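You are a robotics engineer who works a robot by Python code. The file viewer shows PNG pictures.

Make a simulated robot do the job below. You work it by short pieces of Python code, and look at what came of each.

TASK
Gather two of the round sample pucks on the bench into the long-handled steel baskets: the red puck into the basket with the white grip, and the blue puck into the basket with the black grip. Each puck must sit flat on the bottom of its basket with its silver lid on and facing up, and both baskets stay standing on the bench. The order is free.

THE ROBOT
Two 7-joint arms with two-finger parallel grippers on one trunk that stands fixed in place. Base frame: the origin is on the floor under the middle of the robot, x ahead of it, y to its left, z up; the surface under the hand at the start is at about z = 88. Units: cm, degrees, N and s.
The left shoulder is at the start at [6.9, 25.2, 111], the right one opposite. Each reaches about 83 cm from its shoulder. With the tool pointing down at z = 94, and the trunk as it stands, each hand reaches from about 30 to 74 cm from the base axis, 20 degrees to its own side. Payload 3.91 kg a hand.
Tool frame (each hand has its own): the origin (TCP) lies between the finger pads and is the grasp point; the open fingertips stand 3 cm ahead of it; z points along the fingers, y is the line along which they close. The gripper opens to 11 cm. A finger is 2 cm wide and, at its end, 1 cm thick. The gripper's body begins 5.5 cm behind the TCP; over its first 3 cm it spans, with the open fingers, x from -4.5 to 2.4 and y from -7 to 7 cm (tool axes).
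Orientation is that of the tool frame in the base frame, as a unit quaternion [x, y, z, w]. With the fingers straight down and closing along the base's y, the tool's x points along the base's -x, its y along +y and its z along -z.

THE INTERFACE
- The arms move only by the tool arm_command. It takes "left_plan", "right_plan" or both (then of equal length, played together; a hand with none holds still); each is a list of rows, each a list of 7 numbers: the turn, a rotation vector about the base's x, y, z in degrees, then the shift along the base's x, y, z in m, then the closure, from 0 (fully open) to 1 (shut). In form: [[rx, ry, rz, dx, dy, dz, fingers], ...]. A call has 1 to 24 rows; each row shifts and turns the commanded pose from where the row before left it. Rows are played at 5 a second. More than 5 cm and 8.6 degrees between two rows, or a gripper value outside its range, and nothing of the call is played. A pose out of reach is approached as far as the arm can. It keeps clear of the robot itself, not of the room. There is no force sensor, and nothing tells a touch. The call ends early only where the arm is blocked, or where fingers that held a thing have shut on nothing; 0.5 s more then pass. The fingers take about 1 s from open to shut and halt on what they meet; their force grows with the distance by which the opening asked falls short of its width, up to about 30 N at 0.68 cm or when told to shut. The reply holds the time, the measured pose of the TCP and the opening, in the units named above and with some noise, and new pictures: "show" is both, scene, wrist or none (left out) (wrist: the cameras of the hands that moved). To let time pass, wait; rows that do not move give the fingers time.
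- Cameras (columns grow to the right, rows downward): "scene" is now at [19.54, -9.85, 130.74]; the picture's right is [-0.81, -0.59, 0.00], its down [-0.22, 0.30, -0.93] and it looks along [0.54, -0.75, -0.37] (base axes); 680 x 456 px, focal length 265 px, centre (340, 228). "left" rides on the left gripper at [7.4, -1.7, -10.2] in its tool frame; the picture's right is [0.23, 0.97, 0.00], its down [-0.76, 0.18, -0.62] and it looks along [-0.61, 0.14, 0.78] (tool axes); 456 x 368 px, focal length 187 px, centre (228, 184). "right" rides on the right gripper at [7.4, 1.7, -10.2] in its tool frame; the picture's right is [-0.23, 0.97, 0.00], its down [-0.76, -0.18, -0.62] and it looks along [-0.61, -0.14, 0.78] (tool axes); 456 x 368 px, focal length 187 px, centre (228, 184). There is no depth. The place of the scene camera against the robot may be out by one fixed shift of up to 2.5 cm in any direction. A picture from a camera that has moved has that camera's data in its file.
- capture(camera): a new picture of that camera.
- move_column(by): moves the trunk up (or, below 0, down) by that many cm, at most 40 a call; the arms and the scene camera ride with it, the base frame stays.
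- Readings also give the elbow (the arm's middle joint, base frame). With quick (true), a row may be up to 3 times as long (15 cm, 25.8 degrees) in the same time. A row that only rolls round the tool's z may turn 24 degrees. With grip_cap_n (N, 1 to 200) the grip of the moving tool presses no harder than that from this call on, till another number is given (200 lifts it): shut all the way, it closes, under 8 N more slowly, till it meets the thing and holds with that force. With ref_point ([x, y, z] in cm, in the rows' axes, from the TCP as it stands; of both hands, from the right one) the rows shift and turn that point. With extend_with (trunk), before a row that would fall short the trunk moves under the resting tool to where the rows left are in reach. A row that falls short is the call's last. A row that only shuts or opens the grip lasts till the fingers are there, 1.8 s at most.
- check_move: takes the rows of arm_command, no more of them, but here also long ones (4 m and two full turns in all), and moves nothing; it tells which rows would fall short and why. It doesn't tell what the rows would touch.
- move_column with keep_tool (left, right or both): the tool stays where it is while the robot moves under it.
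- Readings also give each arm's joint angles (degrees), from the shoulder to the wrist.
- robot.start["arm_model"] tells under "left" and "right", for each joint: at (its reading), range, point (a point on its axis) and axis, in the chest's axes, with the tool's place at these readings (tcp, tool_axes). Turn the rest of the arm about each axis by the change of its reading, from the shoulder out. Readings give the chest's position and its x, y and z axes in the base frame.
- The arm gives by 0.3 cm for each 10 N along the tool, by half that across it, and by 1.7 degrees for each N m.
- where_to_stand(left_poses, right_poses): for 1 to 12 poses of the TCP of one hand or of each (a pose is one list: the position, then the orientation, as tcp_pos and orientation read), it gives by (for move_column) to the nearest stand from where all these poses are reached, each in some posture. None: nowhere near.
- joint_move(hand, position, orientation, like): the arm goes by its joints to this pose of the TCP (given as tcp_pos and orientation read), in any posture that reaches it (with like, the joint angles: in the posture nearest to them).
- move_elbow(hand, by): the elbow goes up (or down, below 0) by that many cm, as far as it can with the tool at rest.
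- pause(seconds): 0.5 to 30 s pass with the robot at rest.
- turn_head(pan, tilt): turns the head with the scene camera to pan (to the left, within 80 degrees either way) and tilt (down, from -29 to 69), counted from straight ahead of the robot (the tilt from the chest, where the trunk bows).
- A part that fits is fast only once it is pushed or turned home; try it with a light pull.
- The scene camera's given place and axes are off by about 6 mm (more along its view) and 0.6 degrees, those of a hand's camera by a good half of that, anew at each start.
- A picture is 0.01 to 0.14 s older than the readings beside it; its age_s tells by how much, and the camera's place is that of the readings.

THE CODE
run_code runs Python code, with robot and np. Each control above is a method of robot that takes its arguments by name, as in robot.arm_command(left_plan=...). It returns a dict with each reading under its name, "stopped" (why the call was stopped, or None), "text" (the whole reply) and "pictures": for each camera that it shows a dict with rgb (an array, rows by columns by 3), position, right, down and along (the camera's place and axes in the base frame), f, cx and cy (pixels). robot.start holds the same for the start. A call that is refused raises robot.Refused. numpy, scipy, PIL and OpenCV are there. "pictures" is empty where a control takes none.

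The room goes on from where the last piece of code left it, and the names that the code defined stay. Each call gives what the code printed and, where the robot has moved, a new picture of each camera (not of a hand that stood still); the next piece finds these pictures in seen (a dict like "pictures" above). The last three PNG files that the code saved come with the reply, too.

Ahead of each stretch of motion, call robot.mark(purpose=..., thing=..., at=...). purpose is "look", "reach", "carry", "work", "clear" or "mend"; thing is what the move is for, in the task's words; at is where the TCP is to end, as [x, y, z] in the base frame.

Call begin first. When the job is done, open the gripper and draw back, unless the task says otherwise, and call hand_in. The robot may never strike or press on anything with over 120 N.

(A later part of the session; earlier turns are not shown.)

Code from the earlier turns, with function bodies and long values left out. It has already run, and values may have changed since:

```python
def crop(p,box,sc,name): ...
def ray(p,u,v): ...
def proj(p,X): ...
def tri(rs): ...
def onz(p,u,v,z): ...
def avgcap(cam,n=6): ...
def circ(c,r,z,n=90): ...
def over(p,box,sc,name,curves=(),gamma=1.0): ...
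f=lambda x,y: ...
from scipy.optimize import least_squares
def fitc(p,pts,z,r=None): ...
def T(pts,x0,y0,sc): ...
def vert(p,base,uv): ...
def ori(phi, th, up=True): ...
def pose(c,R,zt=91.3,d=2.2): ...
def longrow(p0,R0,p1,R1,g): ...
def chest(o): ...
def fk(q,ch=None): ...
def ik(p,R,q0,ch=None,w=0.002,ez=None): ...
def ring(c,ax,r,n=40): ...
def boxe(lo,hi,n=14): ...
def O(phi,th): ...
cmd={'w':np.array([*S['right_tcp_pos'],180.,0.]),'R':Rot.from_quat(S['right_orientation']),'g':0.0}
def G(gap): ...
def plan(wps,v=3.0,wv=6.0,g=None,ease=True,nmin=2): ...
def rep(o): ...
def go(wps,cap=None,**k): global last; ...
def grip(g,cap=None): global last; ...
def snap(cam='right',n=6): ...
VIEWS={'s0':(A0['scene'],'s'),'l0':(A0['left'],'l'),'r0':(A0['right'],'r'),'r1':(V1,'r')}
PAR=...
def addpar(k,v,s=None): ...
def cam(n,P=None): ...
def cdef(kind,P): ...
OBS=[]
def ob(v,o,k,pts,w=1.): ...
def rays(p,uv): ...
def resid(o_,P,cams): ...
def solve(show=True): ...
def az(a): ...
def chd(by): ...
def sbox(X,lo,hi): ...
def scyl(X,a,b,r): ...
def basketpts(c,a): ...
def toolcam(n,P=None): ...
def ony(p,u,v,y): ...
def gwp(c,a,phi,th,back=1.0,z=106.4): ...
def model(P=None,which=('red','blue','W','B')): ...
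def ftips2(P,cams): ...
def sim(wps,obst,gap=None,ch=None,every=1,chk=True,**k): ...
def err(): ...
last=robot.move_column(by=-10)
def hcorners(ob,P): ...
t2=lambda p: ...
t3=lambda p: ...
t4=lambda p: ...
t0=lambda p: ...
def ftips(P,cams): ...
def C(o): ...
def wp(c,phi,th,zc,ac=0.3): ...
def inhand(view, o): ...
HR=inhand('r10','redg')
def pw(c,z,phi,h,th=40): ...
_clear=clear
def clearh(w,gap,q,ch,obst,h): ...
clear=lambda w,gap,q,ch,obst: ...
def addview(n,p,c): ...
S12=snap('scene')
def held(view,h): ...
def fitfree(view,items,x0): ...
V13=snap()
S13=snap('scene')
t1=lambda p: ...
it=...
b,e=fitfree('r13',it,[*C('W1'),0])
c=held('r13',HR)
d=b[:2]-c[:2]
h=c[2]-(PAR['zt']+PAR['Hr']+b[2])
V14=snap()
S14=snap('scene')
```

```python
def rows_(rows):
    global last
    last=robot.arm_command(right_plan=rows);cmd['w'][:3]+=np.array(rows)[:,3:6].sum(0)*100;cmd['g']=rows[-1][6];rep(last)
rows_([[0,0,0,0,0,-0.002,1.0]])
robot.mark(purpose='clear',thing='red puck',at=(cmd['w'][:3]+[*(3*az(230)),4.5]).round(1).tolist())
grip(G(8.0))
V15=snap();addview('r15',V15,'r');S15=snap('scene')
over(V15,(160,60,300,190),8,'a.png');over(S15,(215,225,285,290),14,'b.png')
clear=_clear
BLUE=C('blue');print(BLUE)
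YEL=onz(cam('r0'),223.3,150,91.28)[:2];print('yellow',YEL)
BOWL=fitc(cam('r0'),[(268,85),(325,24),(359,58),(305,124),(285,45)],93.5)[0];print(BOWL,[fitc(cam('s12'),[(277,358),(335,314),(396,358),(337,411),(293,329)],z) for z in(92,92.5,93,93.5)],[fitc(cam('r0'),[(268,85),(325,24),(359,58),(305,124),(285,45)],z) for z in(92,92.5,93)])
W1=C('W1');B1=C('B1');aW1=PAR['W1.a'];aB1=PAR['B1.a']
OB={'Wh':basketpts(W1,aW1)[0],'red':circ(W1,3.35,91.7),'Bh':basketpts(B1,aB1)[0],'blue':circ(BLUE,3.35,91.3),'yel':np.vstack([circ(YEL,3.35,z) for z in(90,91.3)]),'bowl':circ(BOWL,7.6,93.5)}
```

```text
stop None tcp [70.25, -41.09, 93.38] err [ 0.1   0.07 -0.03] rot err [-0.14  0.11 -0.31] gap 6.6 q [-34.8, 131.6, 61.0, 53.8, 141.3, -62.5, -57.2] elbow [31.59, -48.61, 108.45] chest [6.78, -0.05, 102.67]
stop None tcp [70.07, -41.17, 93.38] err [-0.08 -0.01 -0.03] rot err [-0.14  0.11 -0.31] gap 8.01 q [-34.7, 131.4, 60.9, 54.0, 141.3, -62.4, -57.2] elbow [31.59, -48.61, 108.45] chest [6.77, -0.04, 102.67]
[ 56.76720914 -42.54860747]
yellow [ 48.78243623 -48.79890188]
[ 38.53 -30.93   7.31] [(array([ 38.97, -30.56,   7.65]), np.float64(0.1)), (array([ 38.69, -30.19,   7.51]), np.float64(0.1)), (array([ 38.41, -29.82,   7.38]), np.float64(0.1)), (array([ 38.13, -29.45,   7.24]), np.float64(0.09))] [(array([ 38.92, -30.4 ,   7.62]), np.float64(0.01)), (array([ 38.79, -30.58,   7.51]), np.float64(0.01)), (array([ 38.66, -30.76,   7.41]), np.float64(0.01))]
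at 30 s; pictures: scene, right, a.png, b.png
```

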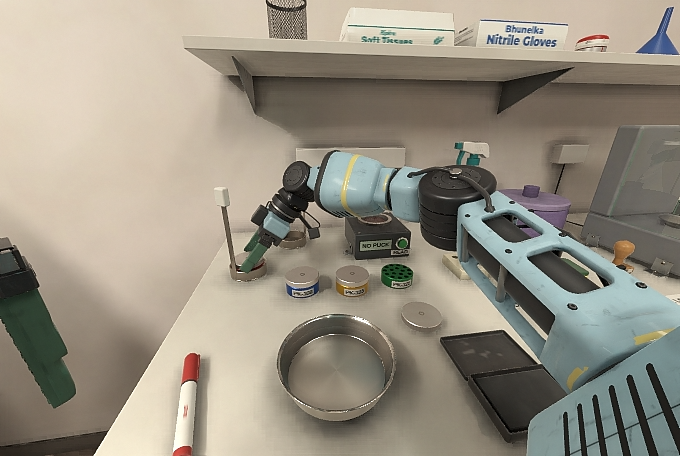

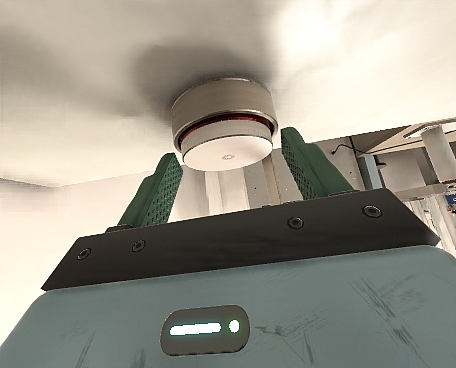

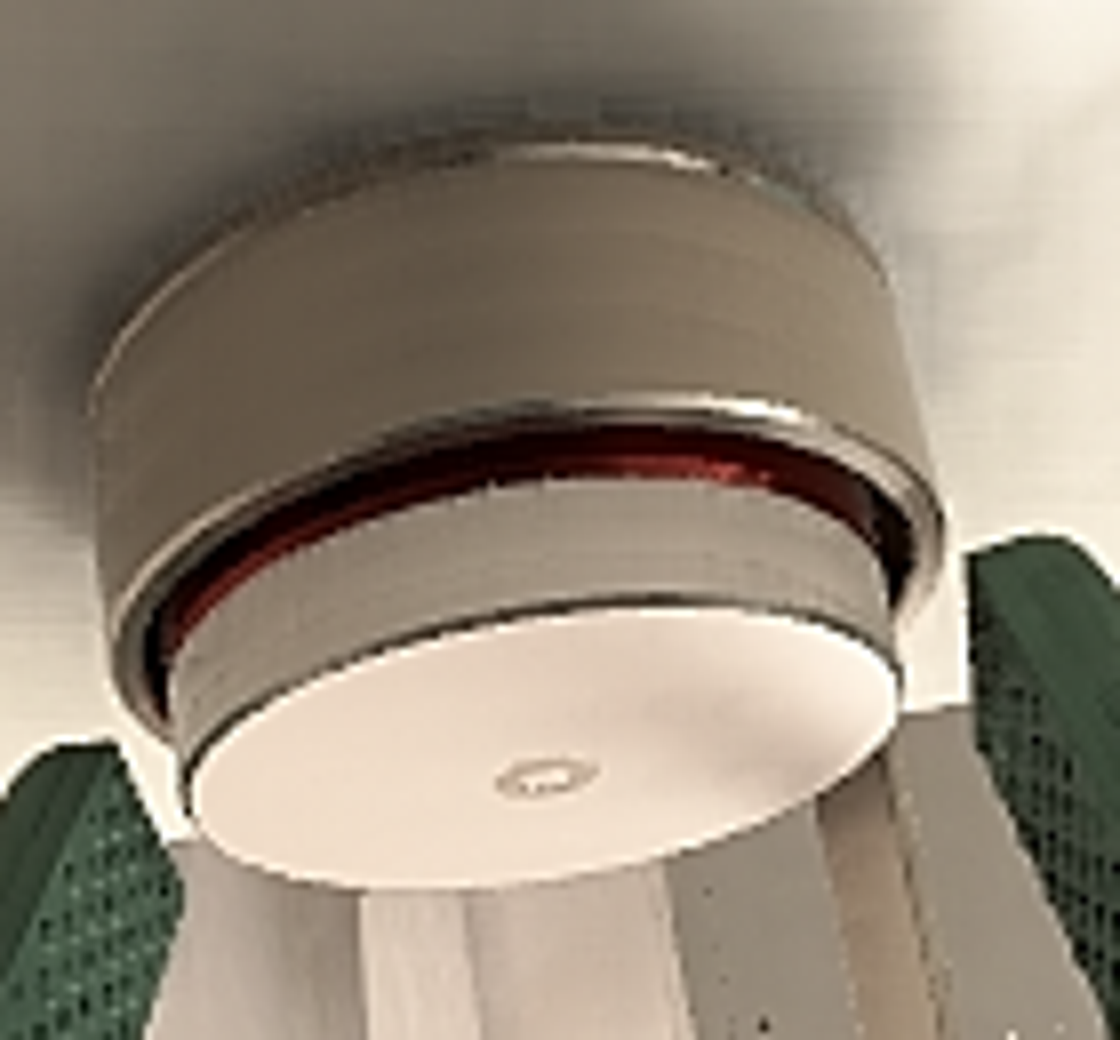

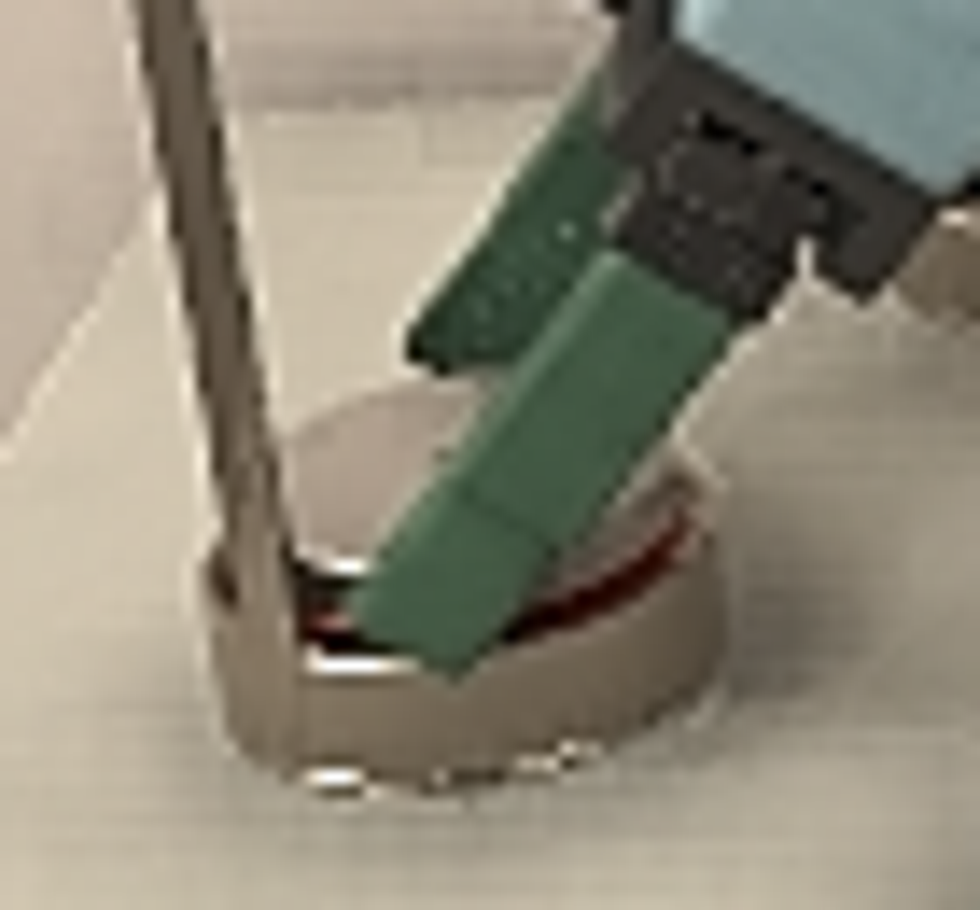

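```python
t1=lambda p:T(p,160,60,8)
pk=fitfree('r15',[('ctr',t1([(547,778)])),('top',t1([(186,800),(250,718),(380,650),(520,612),(670,596),(800,610),(902,685),(820,790),(660,862),(460,890),(280,872)])),('seam',t1([(200,620),(300,550),(450,495),(620,476),(770,488),(850,525)]))],[*W1,.3])
bk=fitfree('r15',[('rimout',t1([(150,735),(108,660),(160,555),(290,470),(450,412),(620,393),(780,405),(890,450),(945,525),(920,600)])),('base',t1([(92,385),(160,285),(300,195),(450,145),(590,132),(740,160),(860,245)]))],[*W1,0]);print(pk,bk)
CH1=chest(last)
for phi,th in[(116,40),(118,40),(120,40),(122,40),(118,43),(120,43)]:
    for zc in(90.3,93.5):
        w=wp(B1,phi,th,zc,.4);q,e=ik(w[:3],O(phi,th),[-40,140,60,45,80,-65,60],CH1)
        rows=[longrow(cmd['w'][:3],cmd['R'],[56,-42,97],O(165,th),0),longrow([56,-42,97],O(165,th),w[:3],O(phi,th),0)]
        print(phi,th,zc,q.round(),round(e,2),clear(w,6.65,q,CH1,{k:OB[k] for k in('Wh','red','Bh')}),robot.check_move(right_plan=rows)['text'][:120])
```

```text
(array([ 70.98, -40.07,   0.3 ]), np.float64(0.93)) (array([ 7.106e+01, -3.995e+01, -3.000e-02]), np.float64(0.9))
116 40 90.3 [-49. 146.  89.  34.  55. -78.  66.] 0.24 {'Wh': ('wrist', 1.5), 'red': ('cam', 2.5), 'Bh': ('fing', 0.6)} every row is in reach
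116 40 93.5 [-46. 146.  89.  34.  55. -80.  64.] 0.54 {'Wh': ('wrist', 3.0), 'red': ('cam', 5.7), 'Bh': ('fing', 0.6)} right hand would fall short: row 2 (row 2: joint 2 at its end (1 is at the shoulder); short by 0.6 cm and 1.0 degrees; a
118 40 90.3 [-45. 146.  76.  34.  65. -74.  66.] 0.01 {'Wh': ('wrist', 1.8), 'red': ('cam', 2.5), 'Bh': ('fing', 0.5)} every row is in reach
118 40 93.5 [-46. 146.  89.  33.  56. -79.  62.] 0.25 {'Wh': ('wrist', 3.3), 'red': ('cam', 5.7), 'Bh': ('fing', 0.5)} every row is in reach
120 40 90.3 [-40. 146.  61.  37.  78. -69.  67.] 0.0 {'Wh': ('wrist', 2.1), 'red': ('cam', 2.5), 'Bh': ('fing', 0.4)} every row is in reach
120 40 93.5 [-43. 146.  78.  34.  65. -76.  62.] 0.02 {'Wh': ('wrist', 3.5), 'red': ('cam', 5.7), 'Bh': ('fing', 0.4)} every row is in reach
122 40 90.3 [-39. 145.  59.  39.  79. -68.  66.] 0.0 {'Wh': ('wrist', 2.4), 'red': ('cam', 2.6), 'Bh': ('fing', 0.3)} every row is in reach
122 40 93.5 [-37. 146.  61.  36.  79. -70.  62.] 0.0 {'Wh': ('wrist', 3.7), 'red': ('cam', 5.8), 'Bh': ('fing', 0.3)} every row is in reach
118 43 90.3 [-39. 146.  58.  40.  75. -69.  72.] 0.0 {'Wh': ('wrist', 1.1), 'red': ('cam', 1.7), 'Bh': ('fing', 0.5)} every row is in reach
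118 43 93.5 [-40. 146.  68.  37.  69. -74.  68.] 0.0 {'Wh': ('wrist', 2.0), 'red': ('cam', 4.9), 'Bh': ('fing', 0.6)} every row is in reach
120 43 90.3 [-39. 145.  58.  42.  75. -68.  72.] 0.0 {'Wh': ('wrist', 1.5), 'red': ('cam', 1.7), 'Bh': ('fing', 0.4)} every row is in reach
120 43 93.5 [-36. 146.  58.  40.  76. -70.  68.] 0.0 {'Wh': ('wrist', 2.1), 'red': ('cam', 4.9), 'Bh': ('fing', 0.5)} every row is in reach
at 30 s; pictures: scene
```

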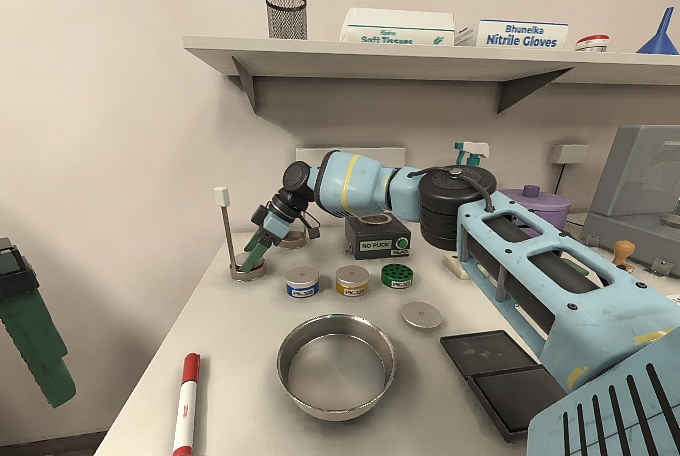

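```python
gb=wp(BLUE,172,40,89.52,0.42);pre=gb+[*(0.7*az(172)),3.0,0,0]
wps=[cmd['w']+[*(3*az(235)),3.3,-3,0],[60.5,-43.5,97.3,196,40],pre]
rows,ws=plan(wps,wv=5.8);q=np.array(last['right_joint angles']);m=[]
for w in ws:
    q,e=ik(w[:3],O(*w[3:]),q,CH1);m.append(min((v[1],k,v[0]) for k,v in clear(w,8.2,q,CH1,OB).items()))
print(m);assert min(m)[0]>0.5
robot.mark(purpose='reach',thing='blue puck',at=gb[:3].round(1).tolist())
go(wps,wv=5.8,g=G(8.5))
V16=snap();addview('r16',V16,'r')
over(cam('r16'),(0,0,456,260),3,'a.png',model(which=('W1','B1','blue')));over(V16,(150,55,290,185),8,'b.png')
```

```text
[(0.7, 'red', 'fing'), (2.2, 'red', 'fing'), (3.0, 'red', 'fing'), (3.7, 'red', 'fing'), (4.3, 'red', 'fing'), (4.3, 'blue', 'fing'), (3.8, 'blue', 'fing'), (3.4, 'blue', 'fing'), (3.0, 'blue', 'fing'), (2.6, 'blue', 'fing'), (2.1, 'blue', 'fing'), (1.7, 'blue', 'fing'), (1.5, 'blue', 'fing')]
stop None tcp [54.43, -42.18, 95.25] err [-0.1   0.05 -0.17] rot err [ 0.16 -0.22  0.13] gap 8.31 q [9.6, 107.9, 30.9, 118.3, 74.9, -59.0, 54.0] elbow [15.83, -56.21, 110.79] chest [6.77, -0.03, 102.67]
at 33 s; pictures: scene, right, a.png, b.png
```

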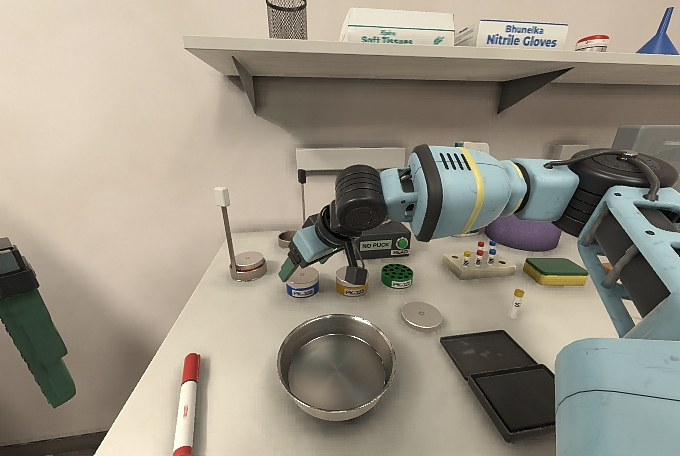

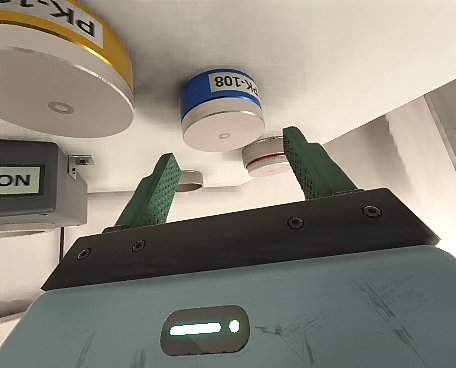

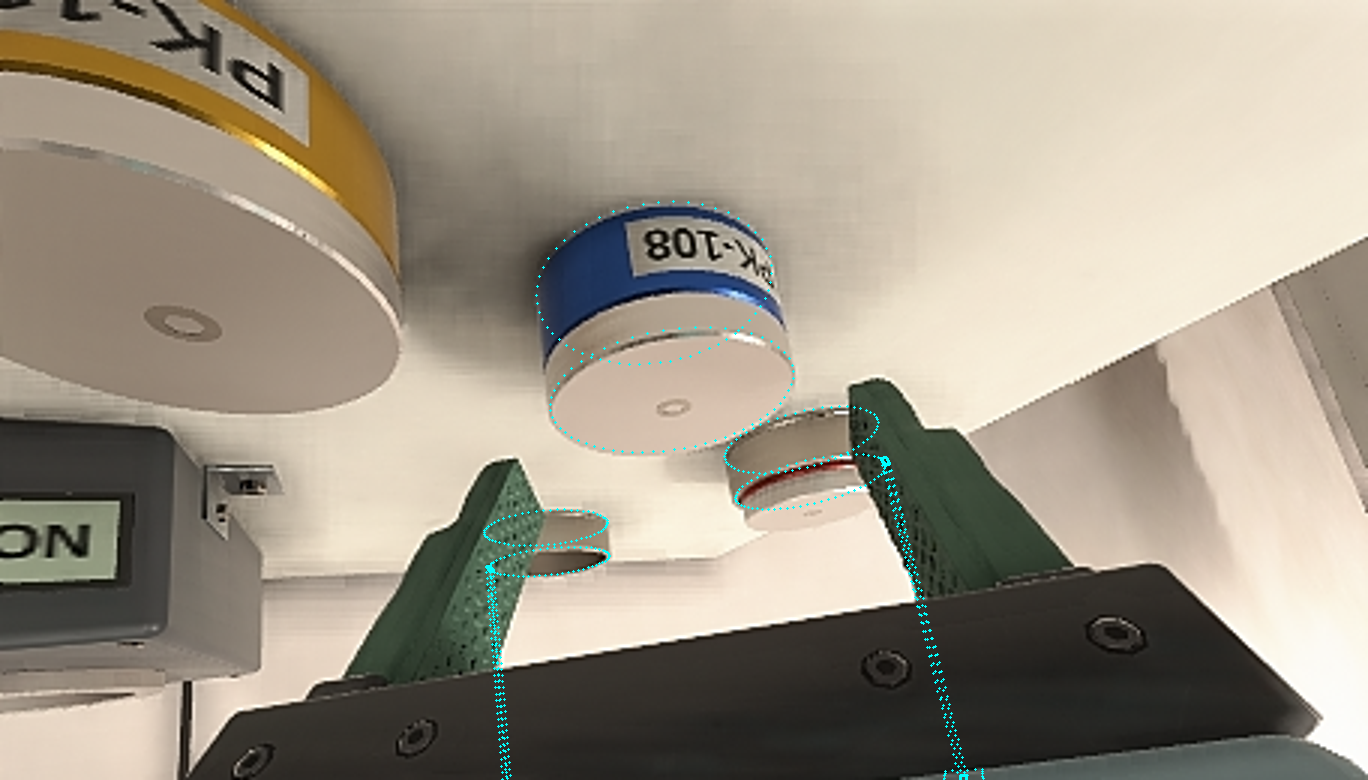

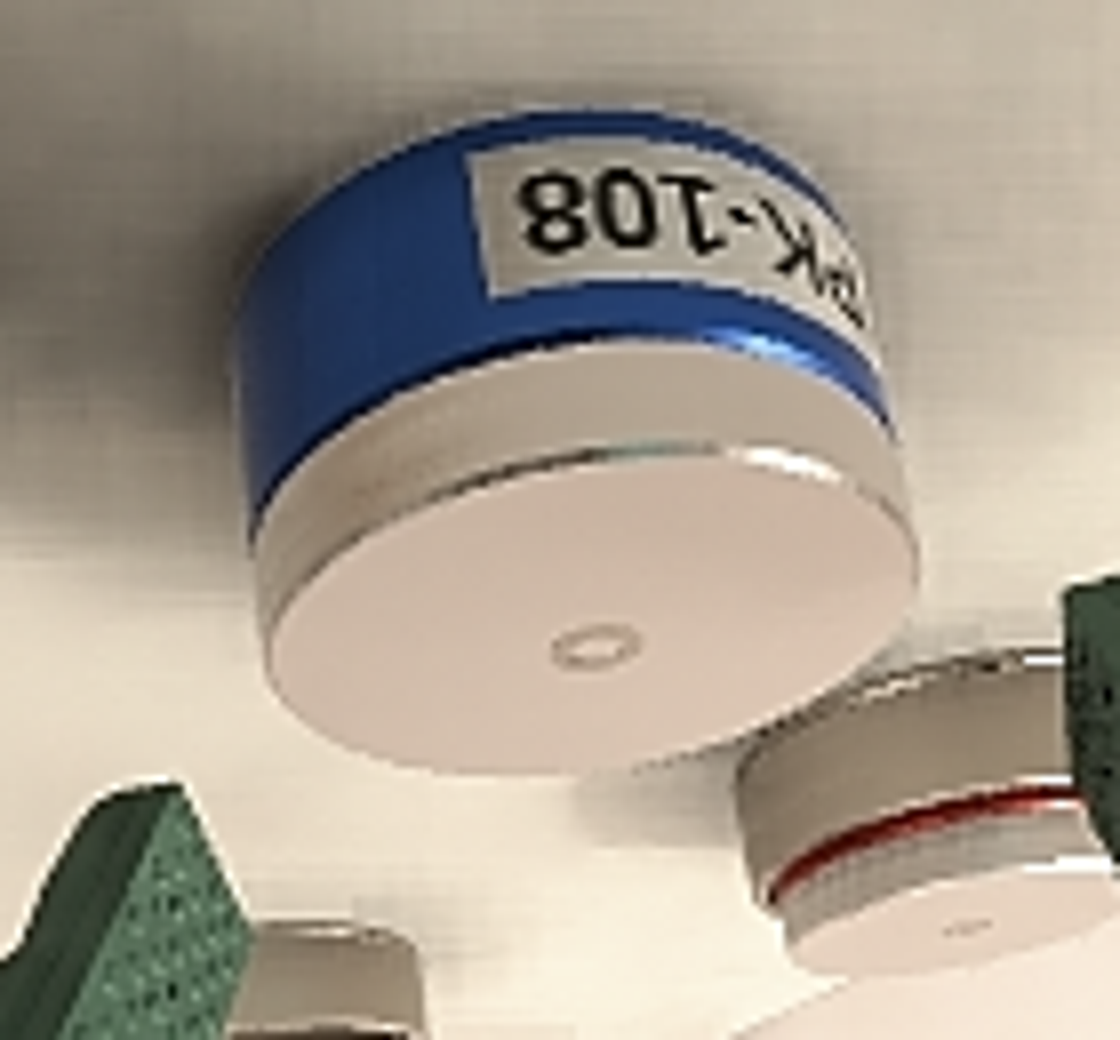

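```python
t1=lambda p:T(p,150,55,8)
it=[('ctr',t1([(597,648)])),('bot',t1([(245,280),(310,200),(410,145),(520,112),(620,107),(720,122),(800,170)])),('seam',t1([(275,495),(350,425),(470,365),(610,338),(740,346),(840,385)])),('top',t1([(265,660),(310,575),(400,508),(520,465),(660,445),(790,456),(880,500),(918,565),(860,670),(720,748),(540,778),(390,764),(300,722)]))]
b,e=fitfree('r16',it,[*BLUE,0]);k=held('r16',np.array([.99,0,2.95]));print(b,e,k)
d=np.array([*(b[:2]+0.42*az(172)),PAR['zt']+b[2]+1.58])-k;tgt=cmd['w']+[*d,0,0];print(tgt-gb)
assert np.linalg.norm(tgt-gb)<0.5
go([tgt],v=1.2);grip(1.0,cap=25)
V17=snap();addview('r17',V17,'r');over(V17,(160,80,300,190),8,'a.png')
```

```text
[ 56.62 -42.52   0.23] 0.56 [ 55.47117857 -42.23264346  92.49352304]
[ 3.97211898e-02 -1.31482665e-01  2.89731114e-01 -2.84217094e-14
  0.00000000e+00]
stop None tcp [55.18, -42.24, 92.62] err [-0.08  0.22 -0.09] rot err [0.1  0.04 0.35] gap 8.31 q [5.8, 108.7, 29.7, 117.7, 71.5, -55.2, 56.3] elbow [16.62, -56.21, 110.87] chest [6.77, -0.04, 102.67]
stop None tcp [55.19, -42.25, 92.6] err [-0.07  0.21 -0.11] rot err [ 0.14 -0.11 -0.12] gap 6.61 q [5.7, 108.8, 29.7, 117.7, 71.3, -55.3, 56.9] elbow [16.74, -56.36, 110.8] chest [6.77, -0.04, 102.67]
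at 35 s; pictures: scene, right, a.png
```

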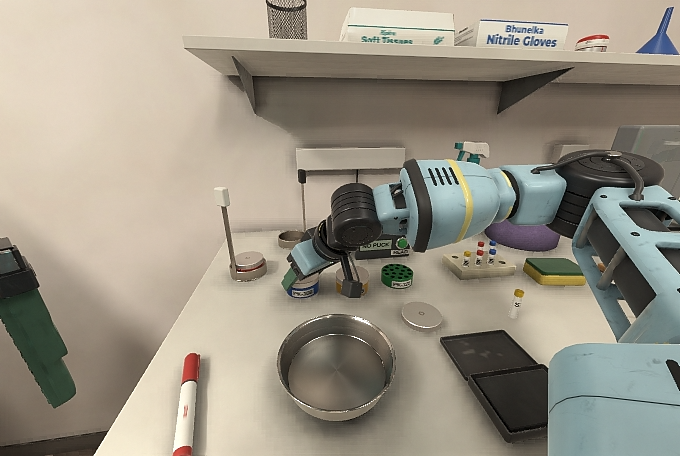

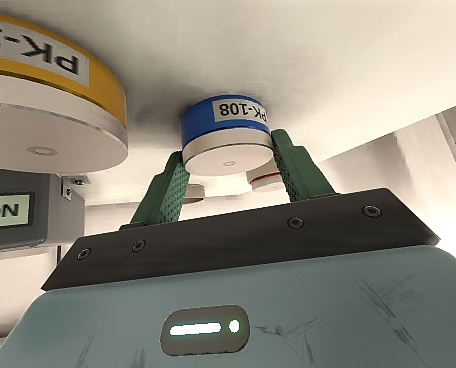

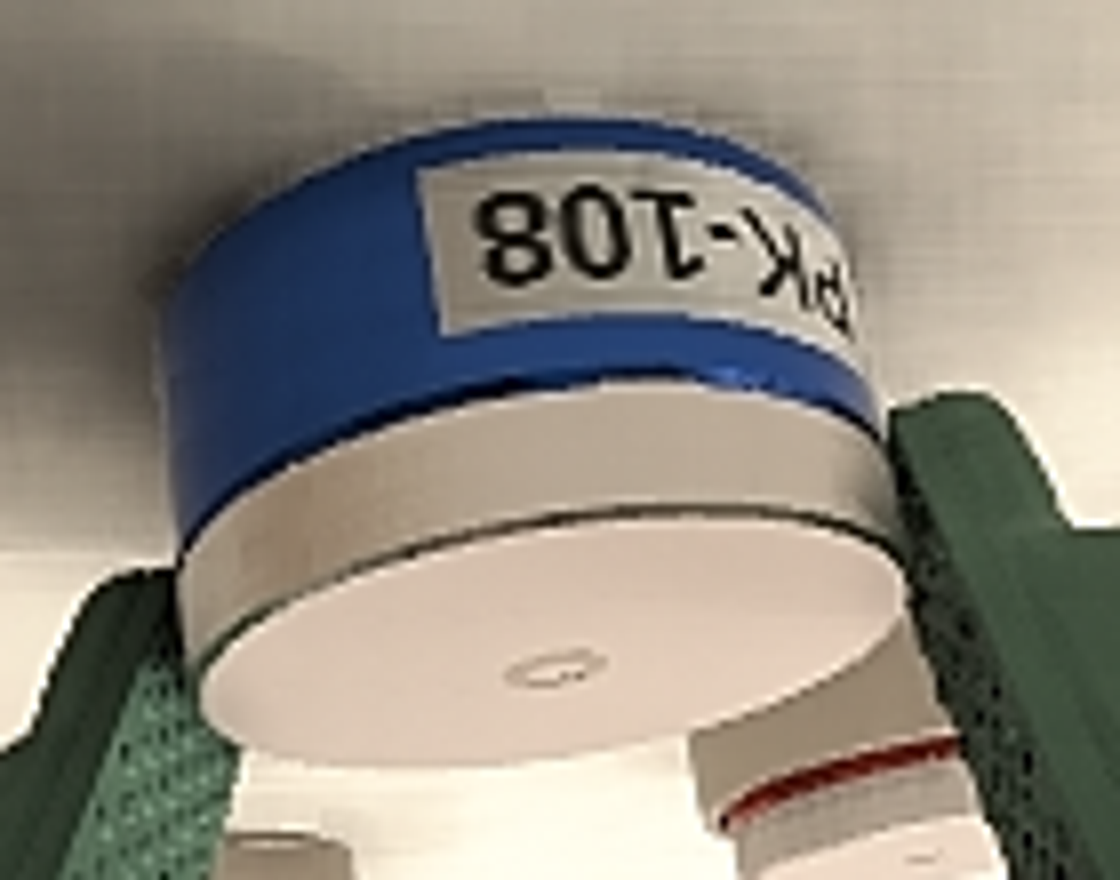

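```python
t1=lambda p:T(p,160,80,8)
itb=[('ctr',t1([(557,668)])),('bot',t1([(175,280),(240,215),(340,160),(450,125),(560,116),(680,126),(780,168)])),('seam',t1([(200,535),(280,475),(400,422),(540,386),(660,378),(780,394),(860,428)])),('top',t1([(198,695),(245,630),(350,570),(480,530),(640,508),(780,512),(870,542),(908,595),(840,672),(700,730),(560,760),(420,768),(280,754)]))]
b,e=fitfree('r17',itb,[*BLUE,0]);print(b,e)
def totool(view,X):
    p=cam(view);t=cam('tool');Mw=np.stack([p['right'],p['down'],p['along']],1);Mt=np.stack([t['right'],t['down'],t['along']],1)
    return t['position']+Mt@Mw.T@(np.array(X)-p['position'])
HB=totool('r17',b+[0,0,PAR['zt']]);print(HB,O(180,40).apply(HB-[.99,0,2.95]))
br_,e=fitfree('r10',[(q[2],q[3]) for q in OBS if q[1]=='redg'],[*C('redg'),0]);print('red again',O(180,40).apply(totool('r10',br_+[0,0,PAR['zt']])-[.99,0,2.95]))
clear=lambda w,gap,q,ch,obst:clearh(w,gap,q,ch,obst,HB)
rd=[tri([ray(cam('s0'),210+a/5,190+b_/5),ray(cam('r1'),c/3,d/3)]) for a,b_,c,d in[(695,381,178,130),(653,269,145,362)]];print('reader top screws',rd)
rp=np.linspace(rd[0][0],rd[1][0],20)+[0.7,0.7,0]
OB2={'Wh':OB['Wh'],'red':OB['red'],'Bh':OB['Bh'],'rd':rp}
zr=PAR['zt']+PAR['Hr']
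wps=[pw(b[:2]+[.3,-.2],91.3,171,HB),pw([63,-48.5],93,152,HB),pw([71.3,-54.6],92.8,128,HB),pw(B1-0.6*az(aB1),zr+2.0,120,HB)]
sim(wps,OB2,gap=6.65,v=2.0,wv=4.5)
```

```text
[ 56.81 -42.59   0.08] 0.88
[ 1.68785508 -0.03563776  4.520491  ] [ 0.47490415 -0.03563776 -1.65163851]
red again [ 0.20610306 -0.02738654 -1.37716809]
reader top screws [(array([ 54.37, -60.1 ,  95.04]), [0.06, 0.06]), (array([ 64.38, -70.12,  94.91]), [0.06, 0.06])]
15 rows; max step 0.025 5.8 every row is in reach
[ 55.3 -42.5  94.1 171.8  40. ] [  7 110  30 117  74 -56  55] 0.0 {'Wh': ('fing', 11.4, 11.0), 'red': ('fing', 9.1, 7.6), 'Bh': ('fing', 19.6, 19.6), 'rd': ('body', 11.6, 13.6)}
[ 55.4 -42.5  95.5 171.3  40. ] [  8 110  31 116  76 -58  54] 0.0 {'Wh': ('fing', 11.2, 10.9), 'red': ('fing', 9.2, 7.5), 'Bh': ('fing', 19.5, 19.5), 'rd': ('fing', 11.7, 13.4)}
[ 55.8 -42.6  96.2 170.2  40. ] [  8 111  32 115  77 -58  55] 0.0 {'Wh': ('fing', 10.9, 10.7), 'red': ('fing', 9.0, 7.2), 'Bh': ('fing', 19.2, 19.1), 'rd': ('fing', 11.6, 13.2)}
[ 56.7 -43.5  96.7 167.   40. ] [  7 114  32 112  77 -59  57] 0.0 {'Wh': ('fing', 10.0, 10.3), 'red': ('fing', 8.0, 6.6), 'Bh': ('fing', 18.0, 17.8), 'rd': ('fing', 10.9, 12.5)}
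[ 58.3 -44.9  97.2 162.   40. ] [  5 117  33 108  78 -59  60] 0.0 {'Wh': ('body', 9.0, 10.1), 'red': ('fing', 6.8, 5.8), 'Bh': ('fing', 16.1, 15.6), 'rd': ('fing', 9.9, 11.4)}
[ 60.2 -46.6  97.5 156.3  40. ] [  2 120  33 102  78 -59  63] 0.0 {'Wh': ('body', 7.1, 10.2), 'red': ('fing', 5.9, 5.3), 'Bh': ('fing', 14.0, 13.1), 'rd': ('fing', 8.8, 10.5)}
[ 61.9 -48.   97.5 151.   40. ] [ -2 124  34  96  79 -59  66] 0.0 {'Wh': ('body', 6.2, 10.6), 'red': ('fing', 5.2, 5.2), 'Bh': ('fing', 12.1, 10.8), 'rd': ('fing', 8.3, 10.1)}
[ 63.6 -49.2  97.5 146.1  40. ] [ -5 127  34  91  81 -59  69] 0.0 {'Wh': ('body', 6.2, 11.2), 'red': ('fing', 5.0, 5.3), 'Bh': ('fing', 10.4, 8.8), 'rd': ('fing', 8.3, 10.2)}
[ 65.3 -50.3  97.5 141.3  40. ] [ -8 131  35  84  82 -60  70] 0.0 {'Wh': ('body', 5.9, 11.9), 'red': ('fing', 5.5, 5.7), 'Bh': ('fing', 8.7, 6.8), 'rd': ('fing', 8.6, 10.4)}
[ 67.  -51.4  97.5 136.6  40. ] [-12 134  36  77  85 -61  71] 0.0 {'Wh': ('body', 5.0, 12.9), 'red': ('fing', 6.2, 6.4), 'Bh': ('fing', 6.9, 5.0), 'rd': ('body', 8.9, 10.7)}
[ 68.6 -52.4  97.4 132.3  40. ] [-16 138  37  69  87 -62  71] 0.0 {'Wh': ('body', 4.5, 13.8), 'red': ('fing', 7.1, 7.1), 'Bh': ('fing', 5.3, 3.3), 'rd': ('body', 9.4, 11.1)}
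[ 70.2 -53.2  97.4 128.4  40. ] [-20 141  38  61  89 -63  71] 0.0 {'Wh': ('wrist', 4.5, 14.8), 'red': ('cam', 7.8, 8.0), 'Bh': ('fing', 3.8, 2.0), 'rd': ('body', 10.0, 11.5)}
[ 71.6 -53.9  97.2 125.   40. ] [-24 144  39  52  92 -64  69] 0.0 {'Wh': ('wrist', 3.0, 15.7), 'red': ('cam', 6.9, 8.8), 'Bh': ('fing', 2.5, 1.2), 'rd': ('fing', 10.6, 11.9)}
[ 72.9 -54.5  97.  122.2  40. ] [-31 146  49  43  87 -68  67] 0.0 {'Wh': ('wrist', 3.0, 16.5), 'red': ('cam', 6.4, 9.5), 'Bh': ('fing', 1.5, 0.9), 'rd': ('fing', 11.1, 12.3)}
[ 73.9 -54.9  96.8 120.   40. ] [-45 146  88  34  57 -78  61] 0.16 {'Wh': ('wrist', 3.2, 17.1), 'red': ('cam', 6.1, 10.1), 'Bh': ('fing', 0.8, 1.0), 'rd': ('fing', 11.5, 12.7)}
at 35 s; pictures: scene
```

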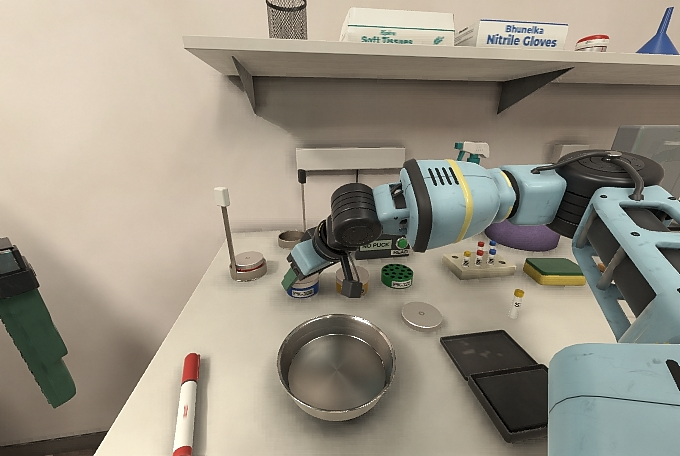

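```python
wps[-1]=pw(B1+0.8*az(110),zr+1.9,121,HB);wps[-2]=pw([71,-54.1],92.8,129,HB)
robot.mark(purpose='carry',thing='blue puck into the basket with the black grip',at=pw(B1,88.6,121,HB)[:3].round(1).tolist())
def bm(p):
    a=p['rgb'][85:160,170:280].astype(int);return (a[...,2]>a[...,0]+25)
go([cmd['w']+[0,0,1.0,0,0]],v=1.0)
m0,m1=bm(V17),bm(snap(n=3));iou=(m0&m1).sum()/(m0|m1).sum();print('iou',iou);assert iou>0.88
go(wps,v=1.9,wv=4.2)
V18=snap();addview('r18',V18,'r');S18=snap('scene');L18=avgcap('left')
c=held('r18',HB);print(c)
over(cam('r18'),(0,0,456,260),2.5,'a.png',model(which=('B1',))+[circ(c,3.36,c[2]),circ(c,3.32,c[2]+3.32)]);over(V18,(150,35,310,225),6,'b.png');over(S18,(200,140,360,300),6,'c.png')
```

```text
stop None tcp [55.19, -42.38, 93.51] err [-0.07  0.08 -0.2 ] rot err [ 0.07 -0.11 -0.27] gap 6.61 q [6.8, 109.0, 30.1, 117.3, 72.9, -56.2, 55.8] elbow [16.73, -56.21, 111.05] chest [6.78, -0.05, 102.67]
iou 0.941824862216779
stop None tcp [73.27, -54.48, 96.52] err [-0.08  0.18 -0.17] rot err [0.07 0.09 0.13] gap 6.61 q [-33.9, 146.6, 53.1, 39.6, 84.2, -69.7, 66.0] elbow [36.2, -41.41, 110.26] chest [6.79, -0.07, 102.65]
[ 74.03467006 -55.9412934   91.81185791]
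at 39 s; pictures: scene, right, a.png, b.png, c.png
```

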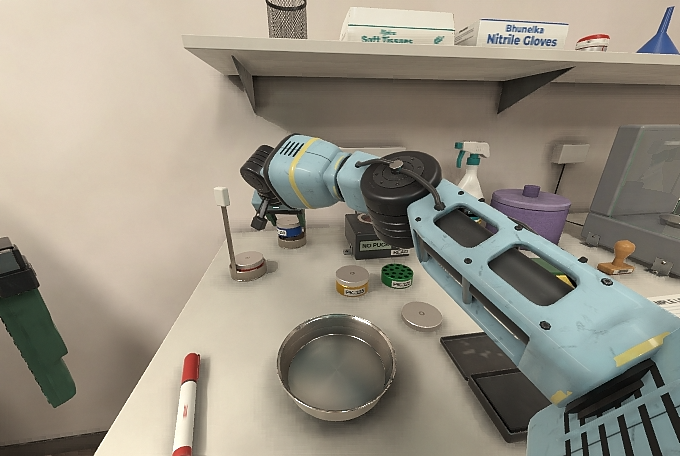

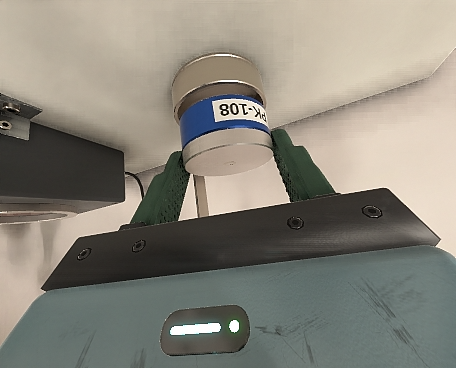

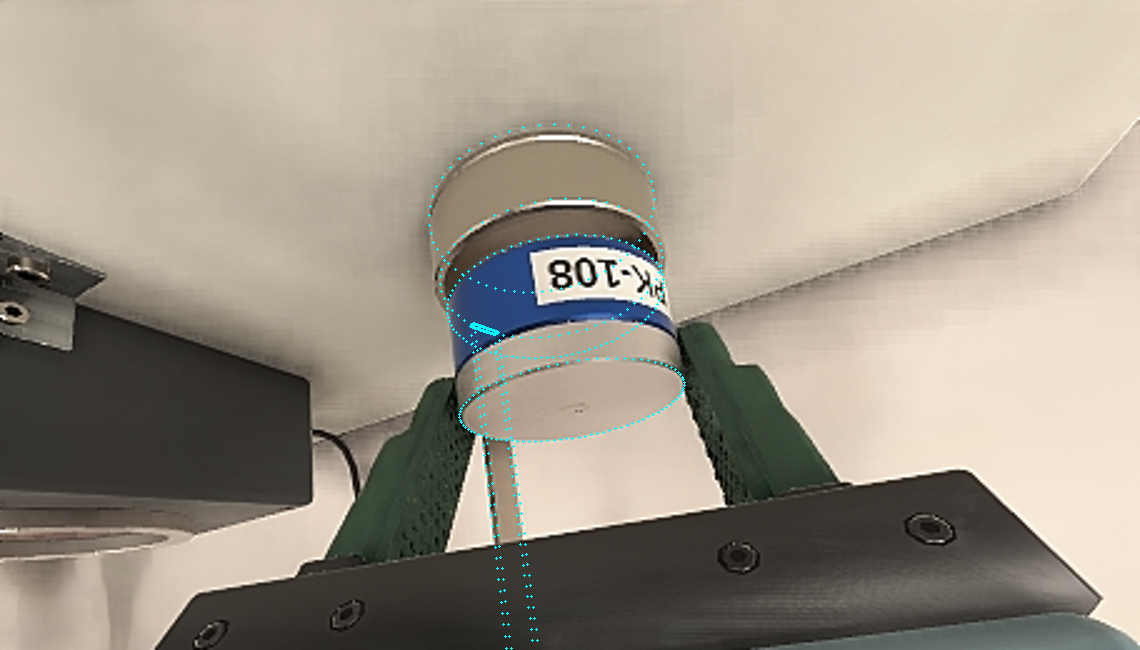

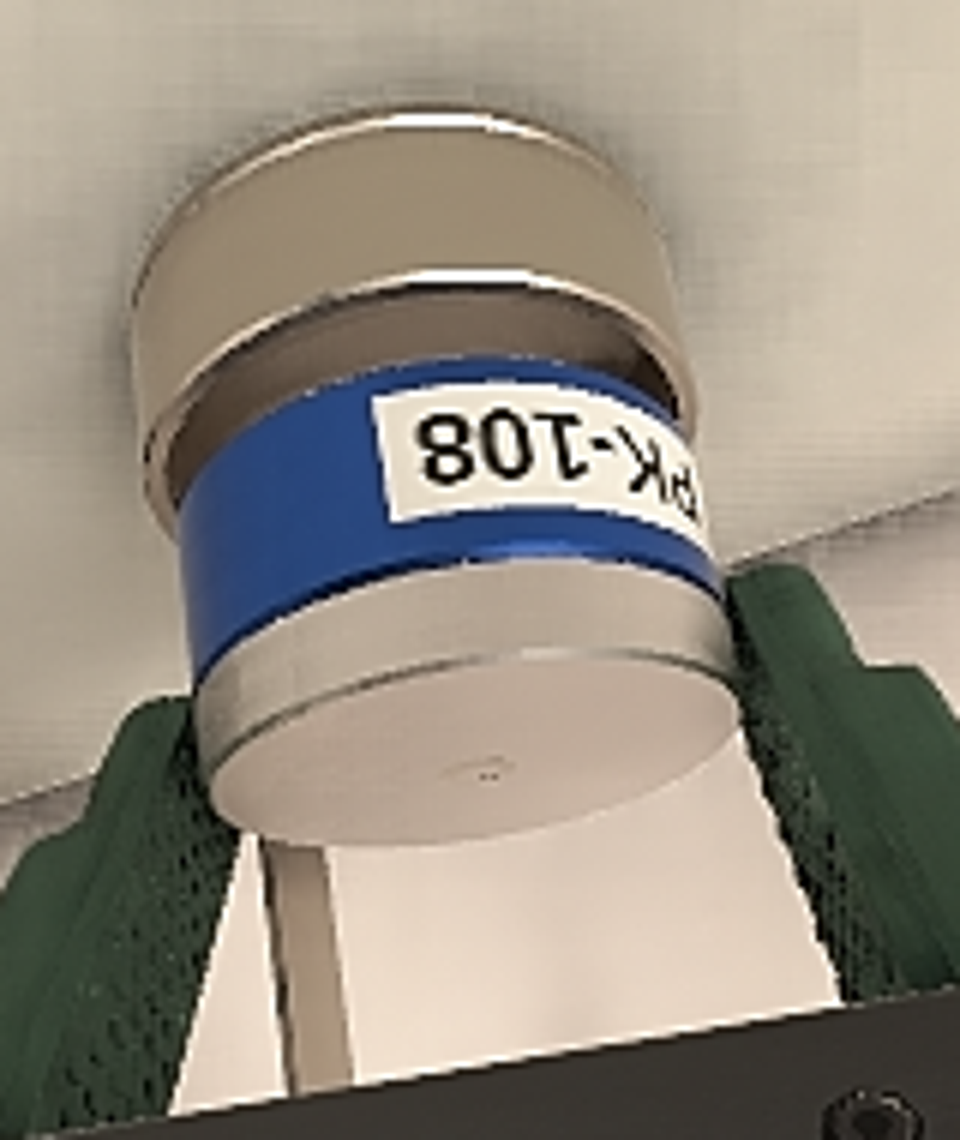

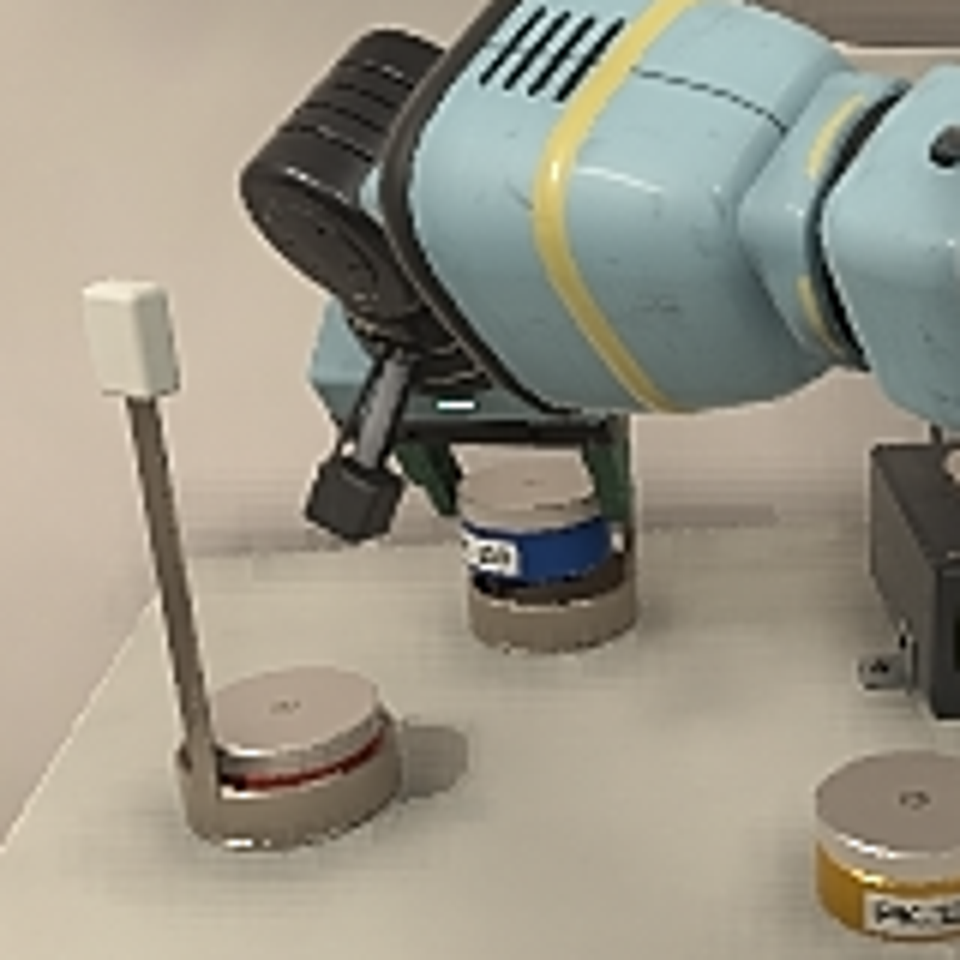

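```python
t1=lambda p:T(p,150,35,6)
ob('r18','B1','rimout',t1([(165,530),(143,475),(170,402),(240,335),(340,288),(460,267),(570,281),(650,325),(695,390),(699,425)]))
ob('r18','B1','rimin',t1([(165,475),(195,408),(270,342),(370,300),(480,287),(580,303),(650,350),(680,405)]))
ob('r18','B1','base',t1([(135,290),(175,210),(250,146),(340,110),(430,100),(520,116),(600,160),(655,230)]))
ob('r18','B1','hR',t1([(260,860),(288,1085)]));ob('r18','B1','hL',t1([(327,860),(355,1080)]))
solve()
b,e=fitfree('r18',[(q[2],q[3]) for q in OBS[-5:-2]],[*C('B1'),0]);c=held('r18',HB);d=b[:2]-c[:2];h=c[2]-(PAR['zt']+PAR['Hr']+b[2]);print(b,e,'need',d,'above rim',h,'fixed',C('B1')-c[:2])
B1=C('B1');aB1=PAR['B1.a']
hc=hcorners('B1',PAR)-B1;print('handle corners a,b',np.stack([hc@az(121),hc@az(211)],1).round(2),'finger front a',0.47-1.96*np.cos(np.radians(40)))
OB2['Bh']=basketpts(B1,aB1)[0]
tgt=cmd['w']+[*d,-(h-0.45),0,0]
sim([tgt,tgt+[0,0,-2,0,0]],OB2,gap=6.65,v=1)
assert np.linalg.norm(d-[0.39,-0.87])<0.35
go([cmd['w']+[*(d*0.7),-(h-0.45)*0.45,0,0],tgt],v=0.6)
V19=snap();addview('r19',V19,'r');S19=snap('scene')
over(V19,(160,55,290,185),8,'a.png');over(S19,(200,140,360,300),6,'c.png')
```

```text
zt=87.98(0.10) Rp=3.35(0.02) Rl=3.35(0.01) H=3.31(0.02) Hb=2.32(0.02) Rm=3.74(0.01) wall=0.31(0.01) Hr=2.29(0.01) Hf=0.37(0.02) hw=0.57(0.02) red.x=62.97(0.06) red.y=-34.61(0.04) blue.x=56.75(0.06) blue.y=-42.56(0.04) W.x=70.79(0.07) W.y=-43.75(0.04) B.x=78.65(0.08) B.y=-55.77(0.07) W.a=123.99(0.53) B.a=216.64(0.69) s0_=-0.74(0.27) s1_=0.24(0.30) s2_=0.47(0.30) s3_=0.06(0.19) s4_=-0.31(0.19) s5_=-0.10(0.22) l0_=0.17(0.19) l1_=0.00(0.21) l2_=0.13(0.21) l3_=0.21(0.18) l4_=-0.04(0.18) l5_=0.08(0.21) r0_=-0.06(0.03) r1_=0.36(0.08) r2_=0.46(0.07) r3_=0.39(0.09) r4_=0.11(0.11) r5_=0.19(0.07) hx=0.96(0.02) ztip=2.90(0.10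) fx=0.01(0.05) W1.x=70.96(0.07) W1.y=-39.94(0.04) W1.a=99.82(1.09) B1.x=74.42(0.07) B1.y=-56.84(0.07) B1.a=243.57(0.52) Rh=3.85(0.02) ht=0.25(0.02) fy=0.06(0.03) redg.x=62.94(0.06) redg.y=-34.48(0.04)
rms 0.95 bad [(('r0', 'W', 'base'), 1.0), (('r1', 'red', 'top'), 1.0), (('r4', 'B', 'rim'), 0.9), (('r4', 'B', 'floor'), 1.4), (('r9', 'red', 'top'), 1.1), (('r8', 'red', 'top'), 1.0), (('r9', 'W1', 'rimin'), 1.1), (('r8', 'W1', 'rim'), 0.8), (('r8', 'B1', 'rim'), 1.0), (('r9', 'B1', 'rim'), 1.1), (('r9', 'B1', 'base'), 0.9), (('r10', 'red', 'bot'), 1.0), (('r10', 'red', 'top'), 1.1), (('r10', 'redg', 'ctr'), 1.0), (('r10', 'redg', 'bot'), 1.2), (('r10', 'W1', 'rimin'), 1.0), (('r18', 'B1', 'rimin'), 0.8), (('r18', 'B1', 'base'), 1.1)]
[ 74.41 -56.84   0.  ] 1.04 need [ 0.37914712 -0.9459633 ] above rim 1.4856908254077723 fixed [ 0.38583325 -0.94277639]
handle corners a,b [[-1.53  3.45]
 [-2.48  2.84]
 [-1.67  3.66]
 [-2.62  3.05]] finger front a -1.0314471085131969
4 rows; max step 0.01 0.0 every row is in reach
[ 73.6 -55.3  96.2 121.   40. ] [-38 146  65  36  76 -72  63] 0.0 {'Wh': ('wrist', 3.3, 17.4), 'red': ('cam', 5.6, 10.4), 'Bh': ('fing', 0.5, 0.5), 'rd': ('fing', 10.9, 12.2)}
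[ 73.7 -55.6  95.4 121.   40. ] [-40 146  66  35  75 -71  63] 0.0 {'Wh': ('wrist', 3.1, 17.8), 'red': ('cam', 4.8, 10.7), 'Bh': ('fing', 0.2, 0.2), 'rd': ('fing', 10.7, 12.1)}
[ 73.7 -55.6  94.5 121.   40. ] [-40 146  66  36  74 -71  64] 0.0 {'Wh': ('wrist', 2.6, 17.8), 'red': ('cam', 3.8, 10.7), 'Bh': ('fing', 0.2, 0.2), 'rd': ('body', 10.6, 12.2)}
[ 73.7 -55.6  93.7 121.   40. ] [-41 145  66  37  74 -70  65] 0.0 {'Wh': ('wrist', 2.3, 17.8), 'red': ('cam', 3.0, 10.7), 'Bh': ('fing', 0.2, 0.2), 'rd': ('body', 10.4, 12.3)}
stop None tcp [73.84, -55.5, 95.59] err [ 0.11  0.1  -0.07] rot err [0.17 0.04 0.16] gap 6.61 q [-37.2, 146.8, 58.3, 35.3, 81.1, -69.6, 63.3] elbow [36.77, -41.44, 108.78] chest [6.91, 0.05, 102.55]
at 40 s; pictures: scene, right, a.png, c.png
```

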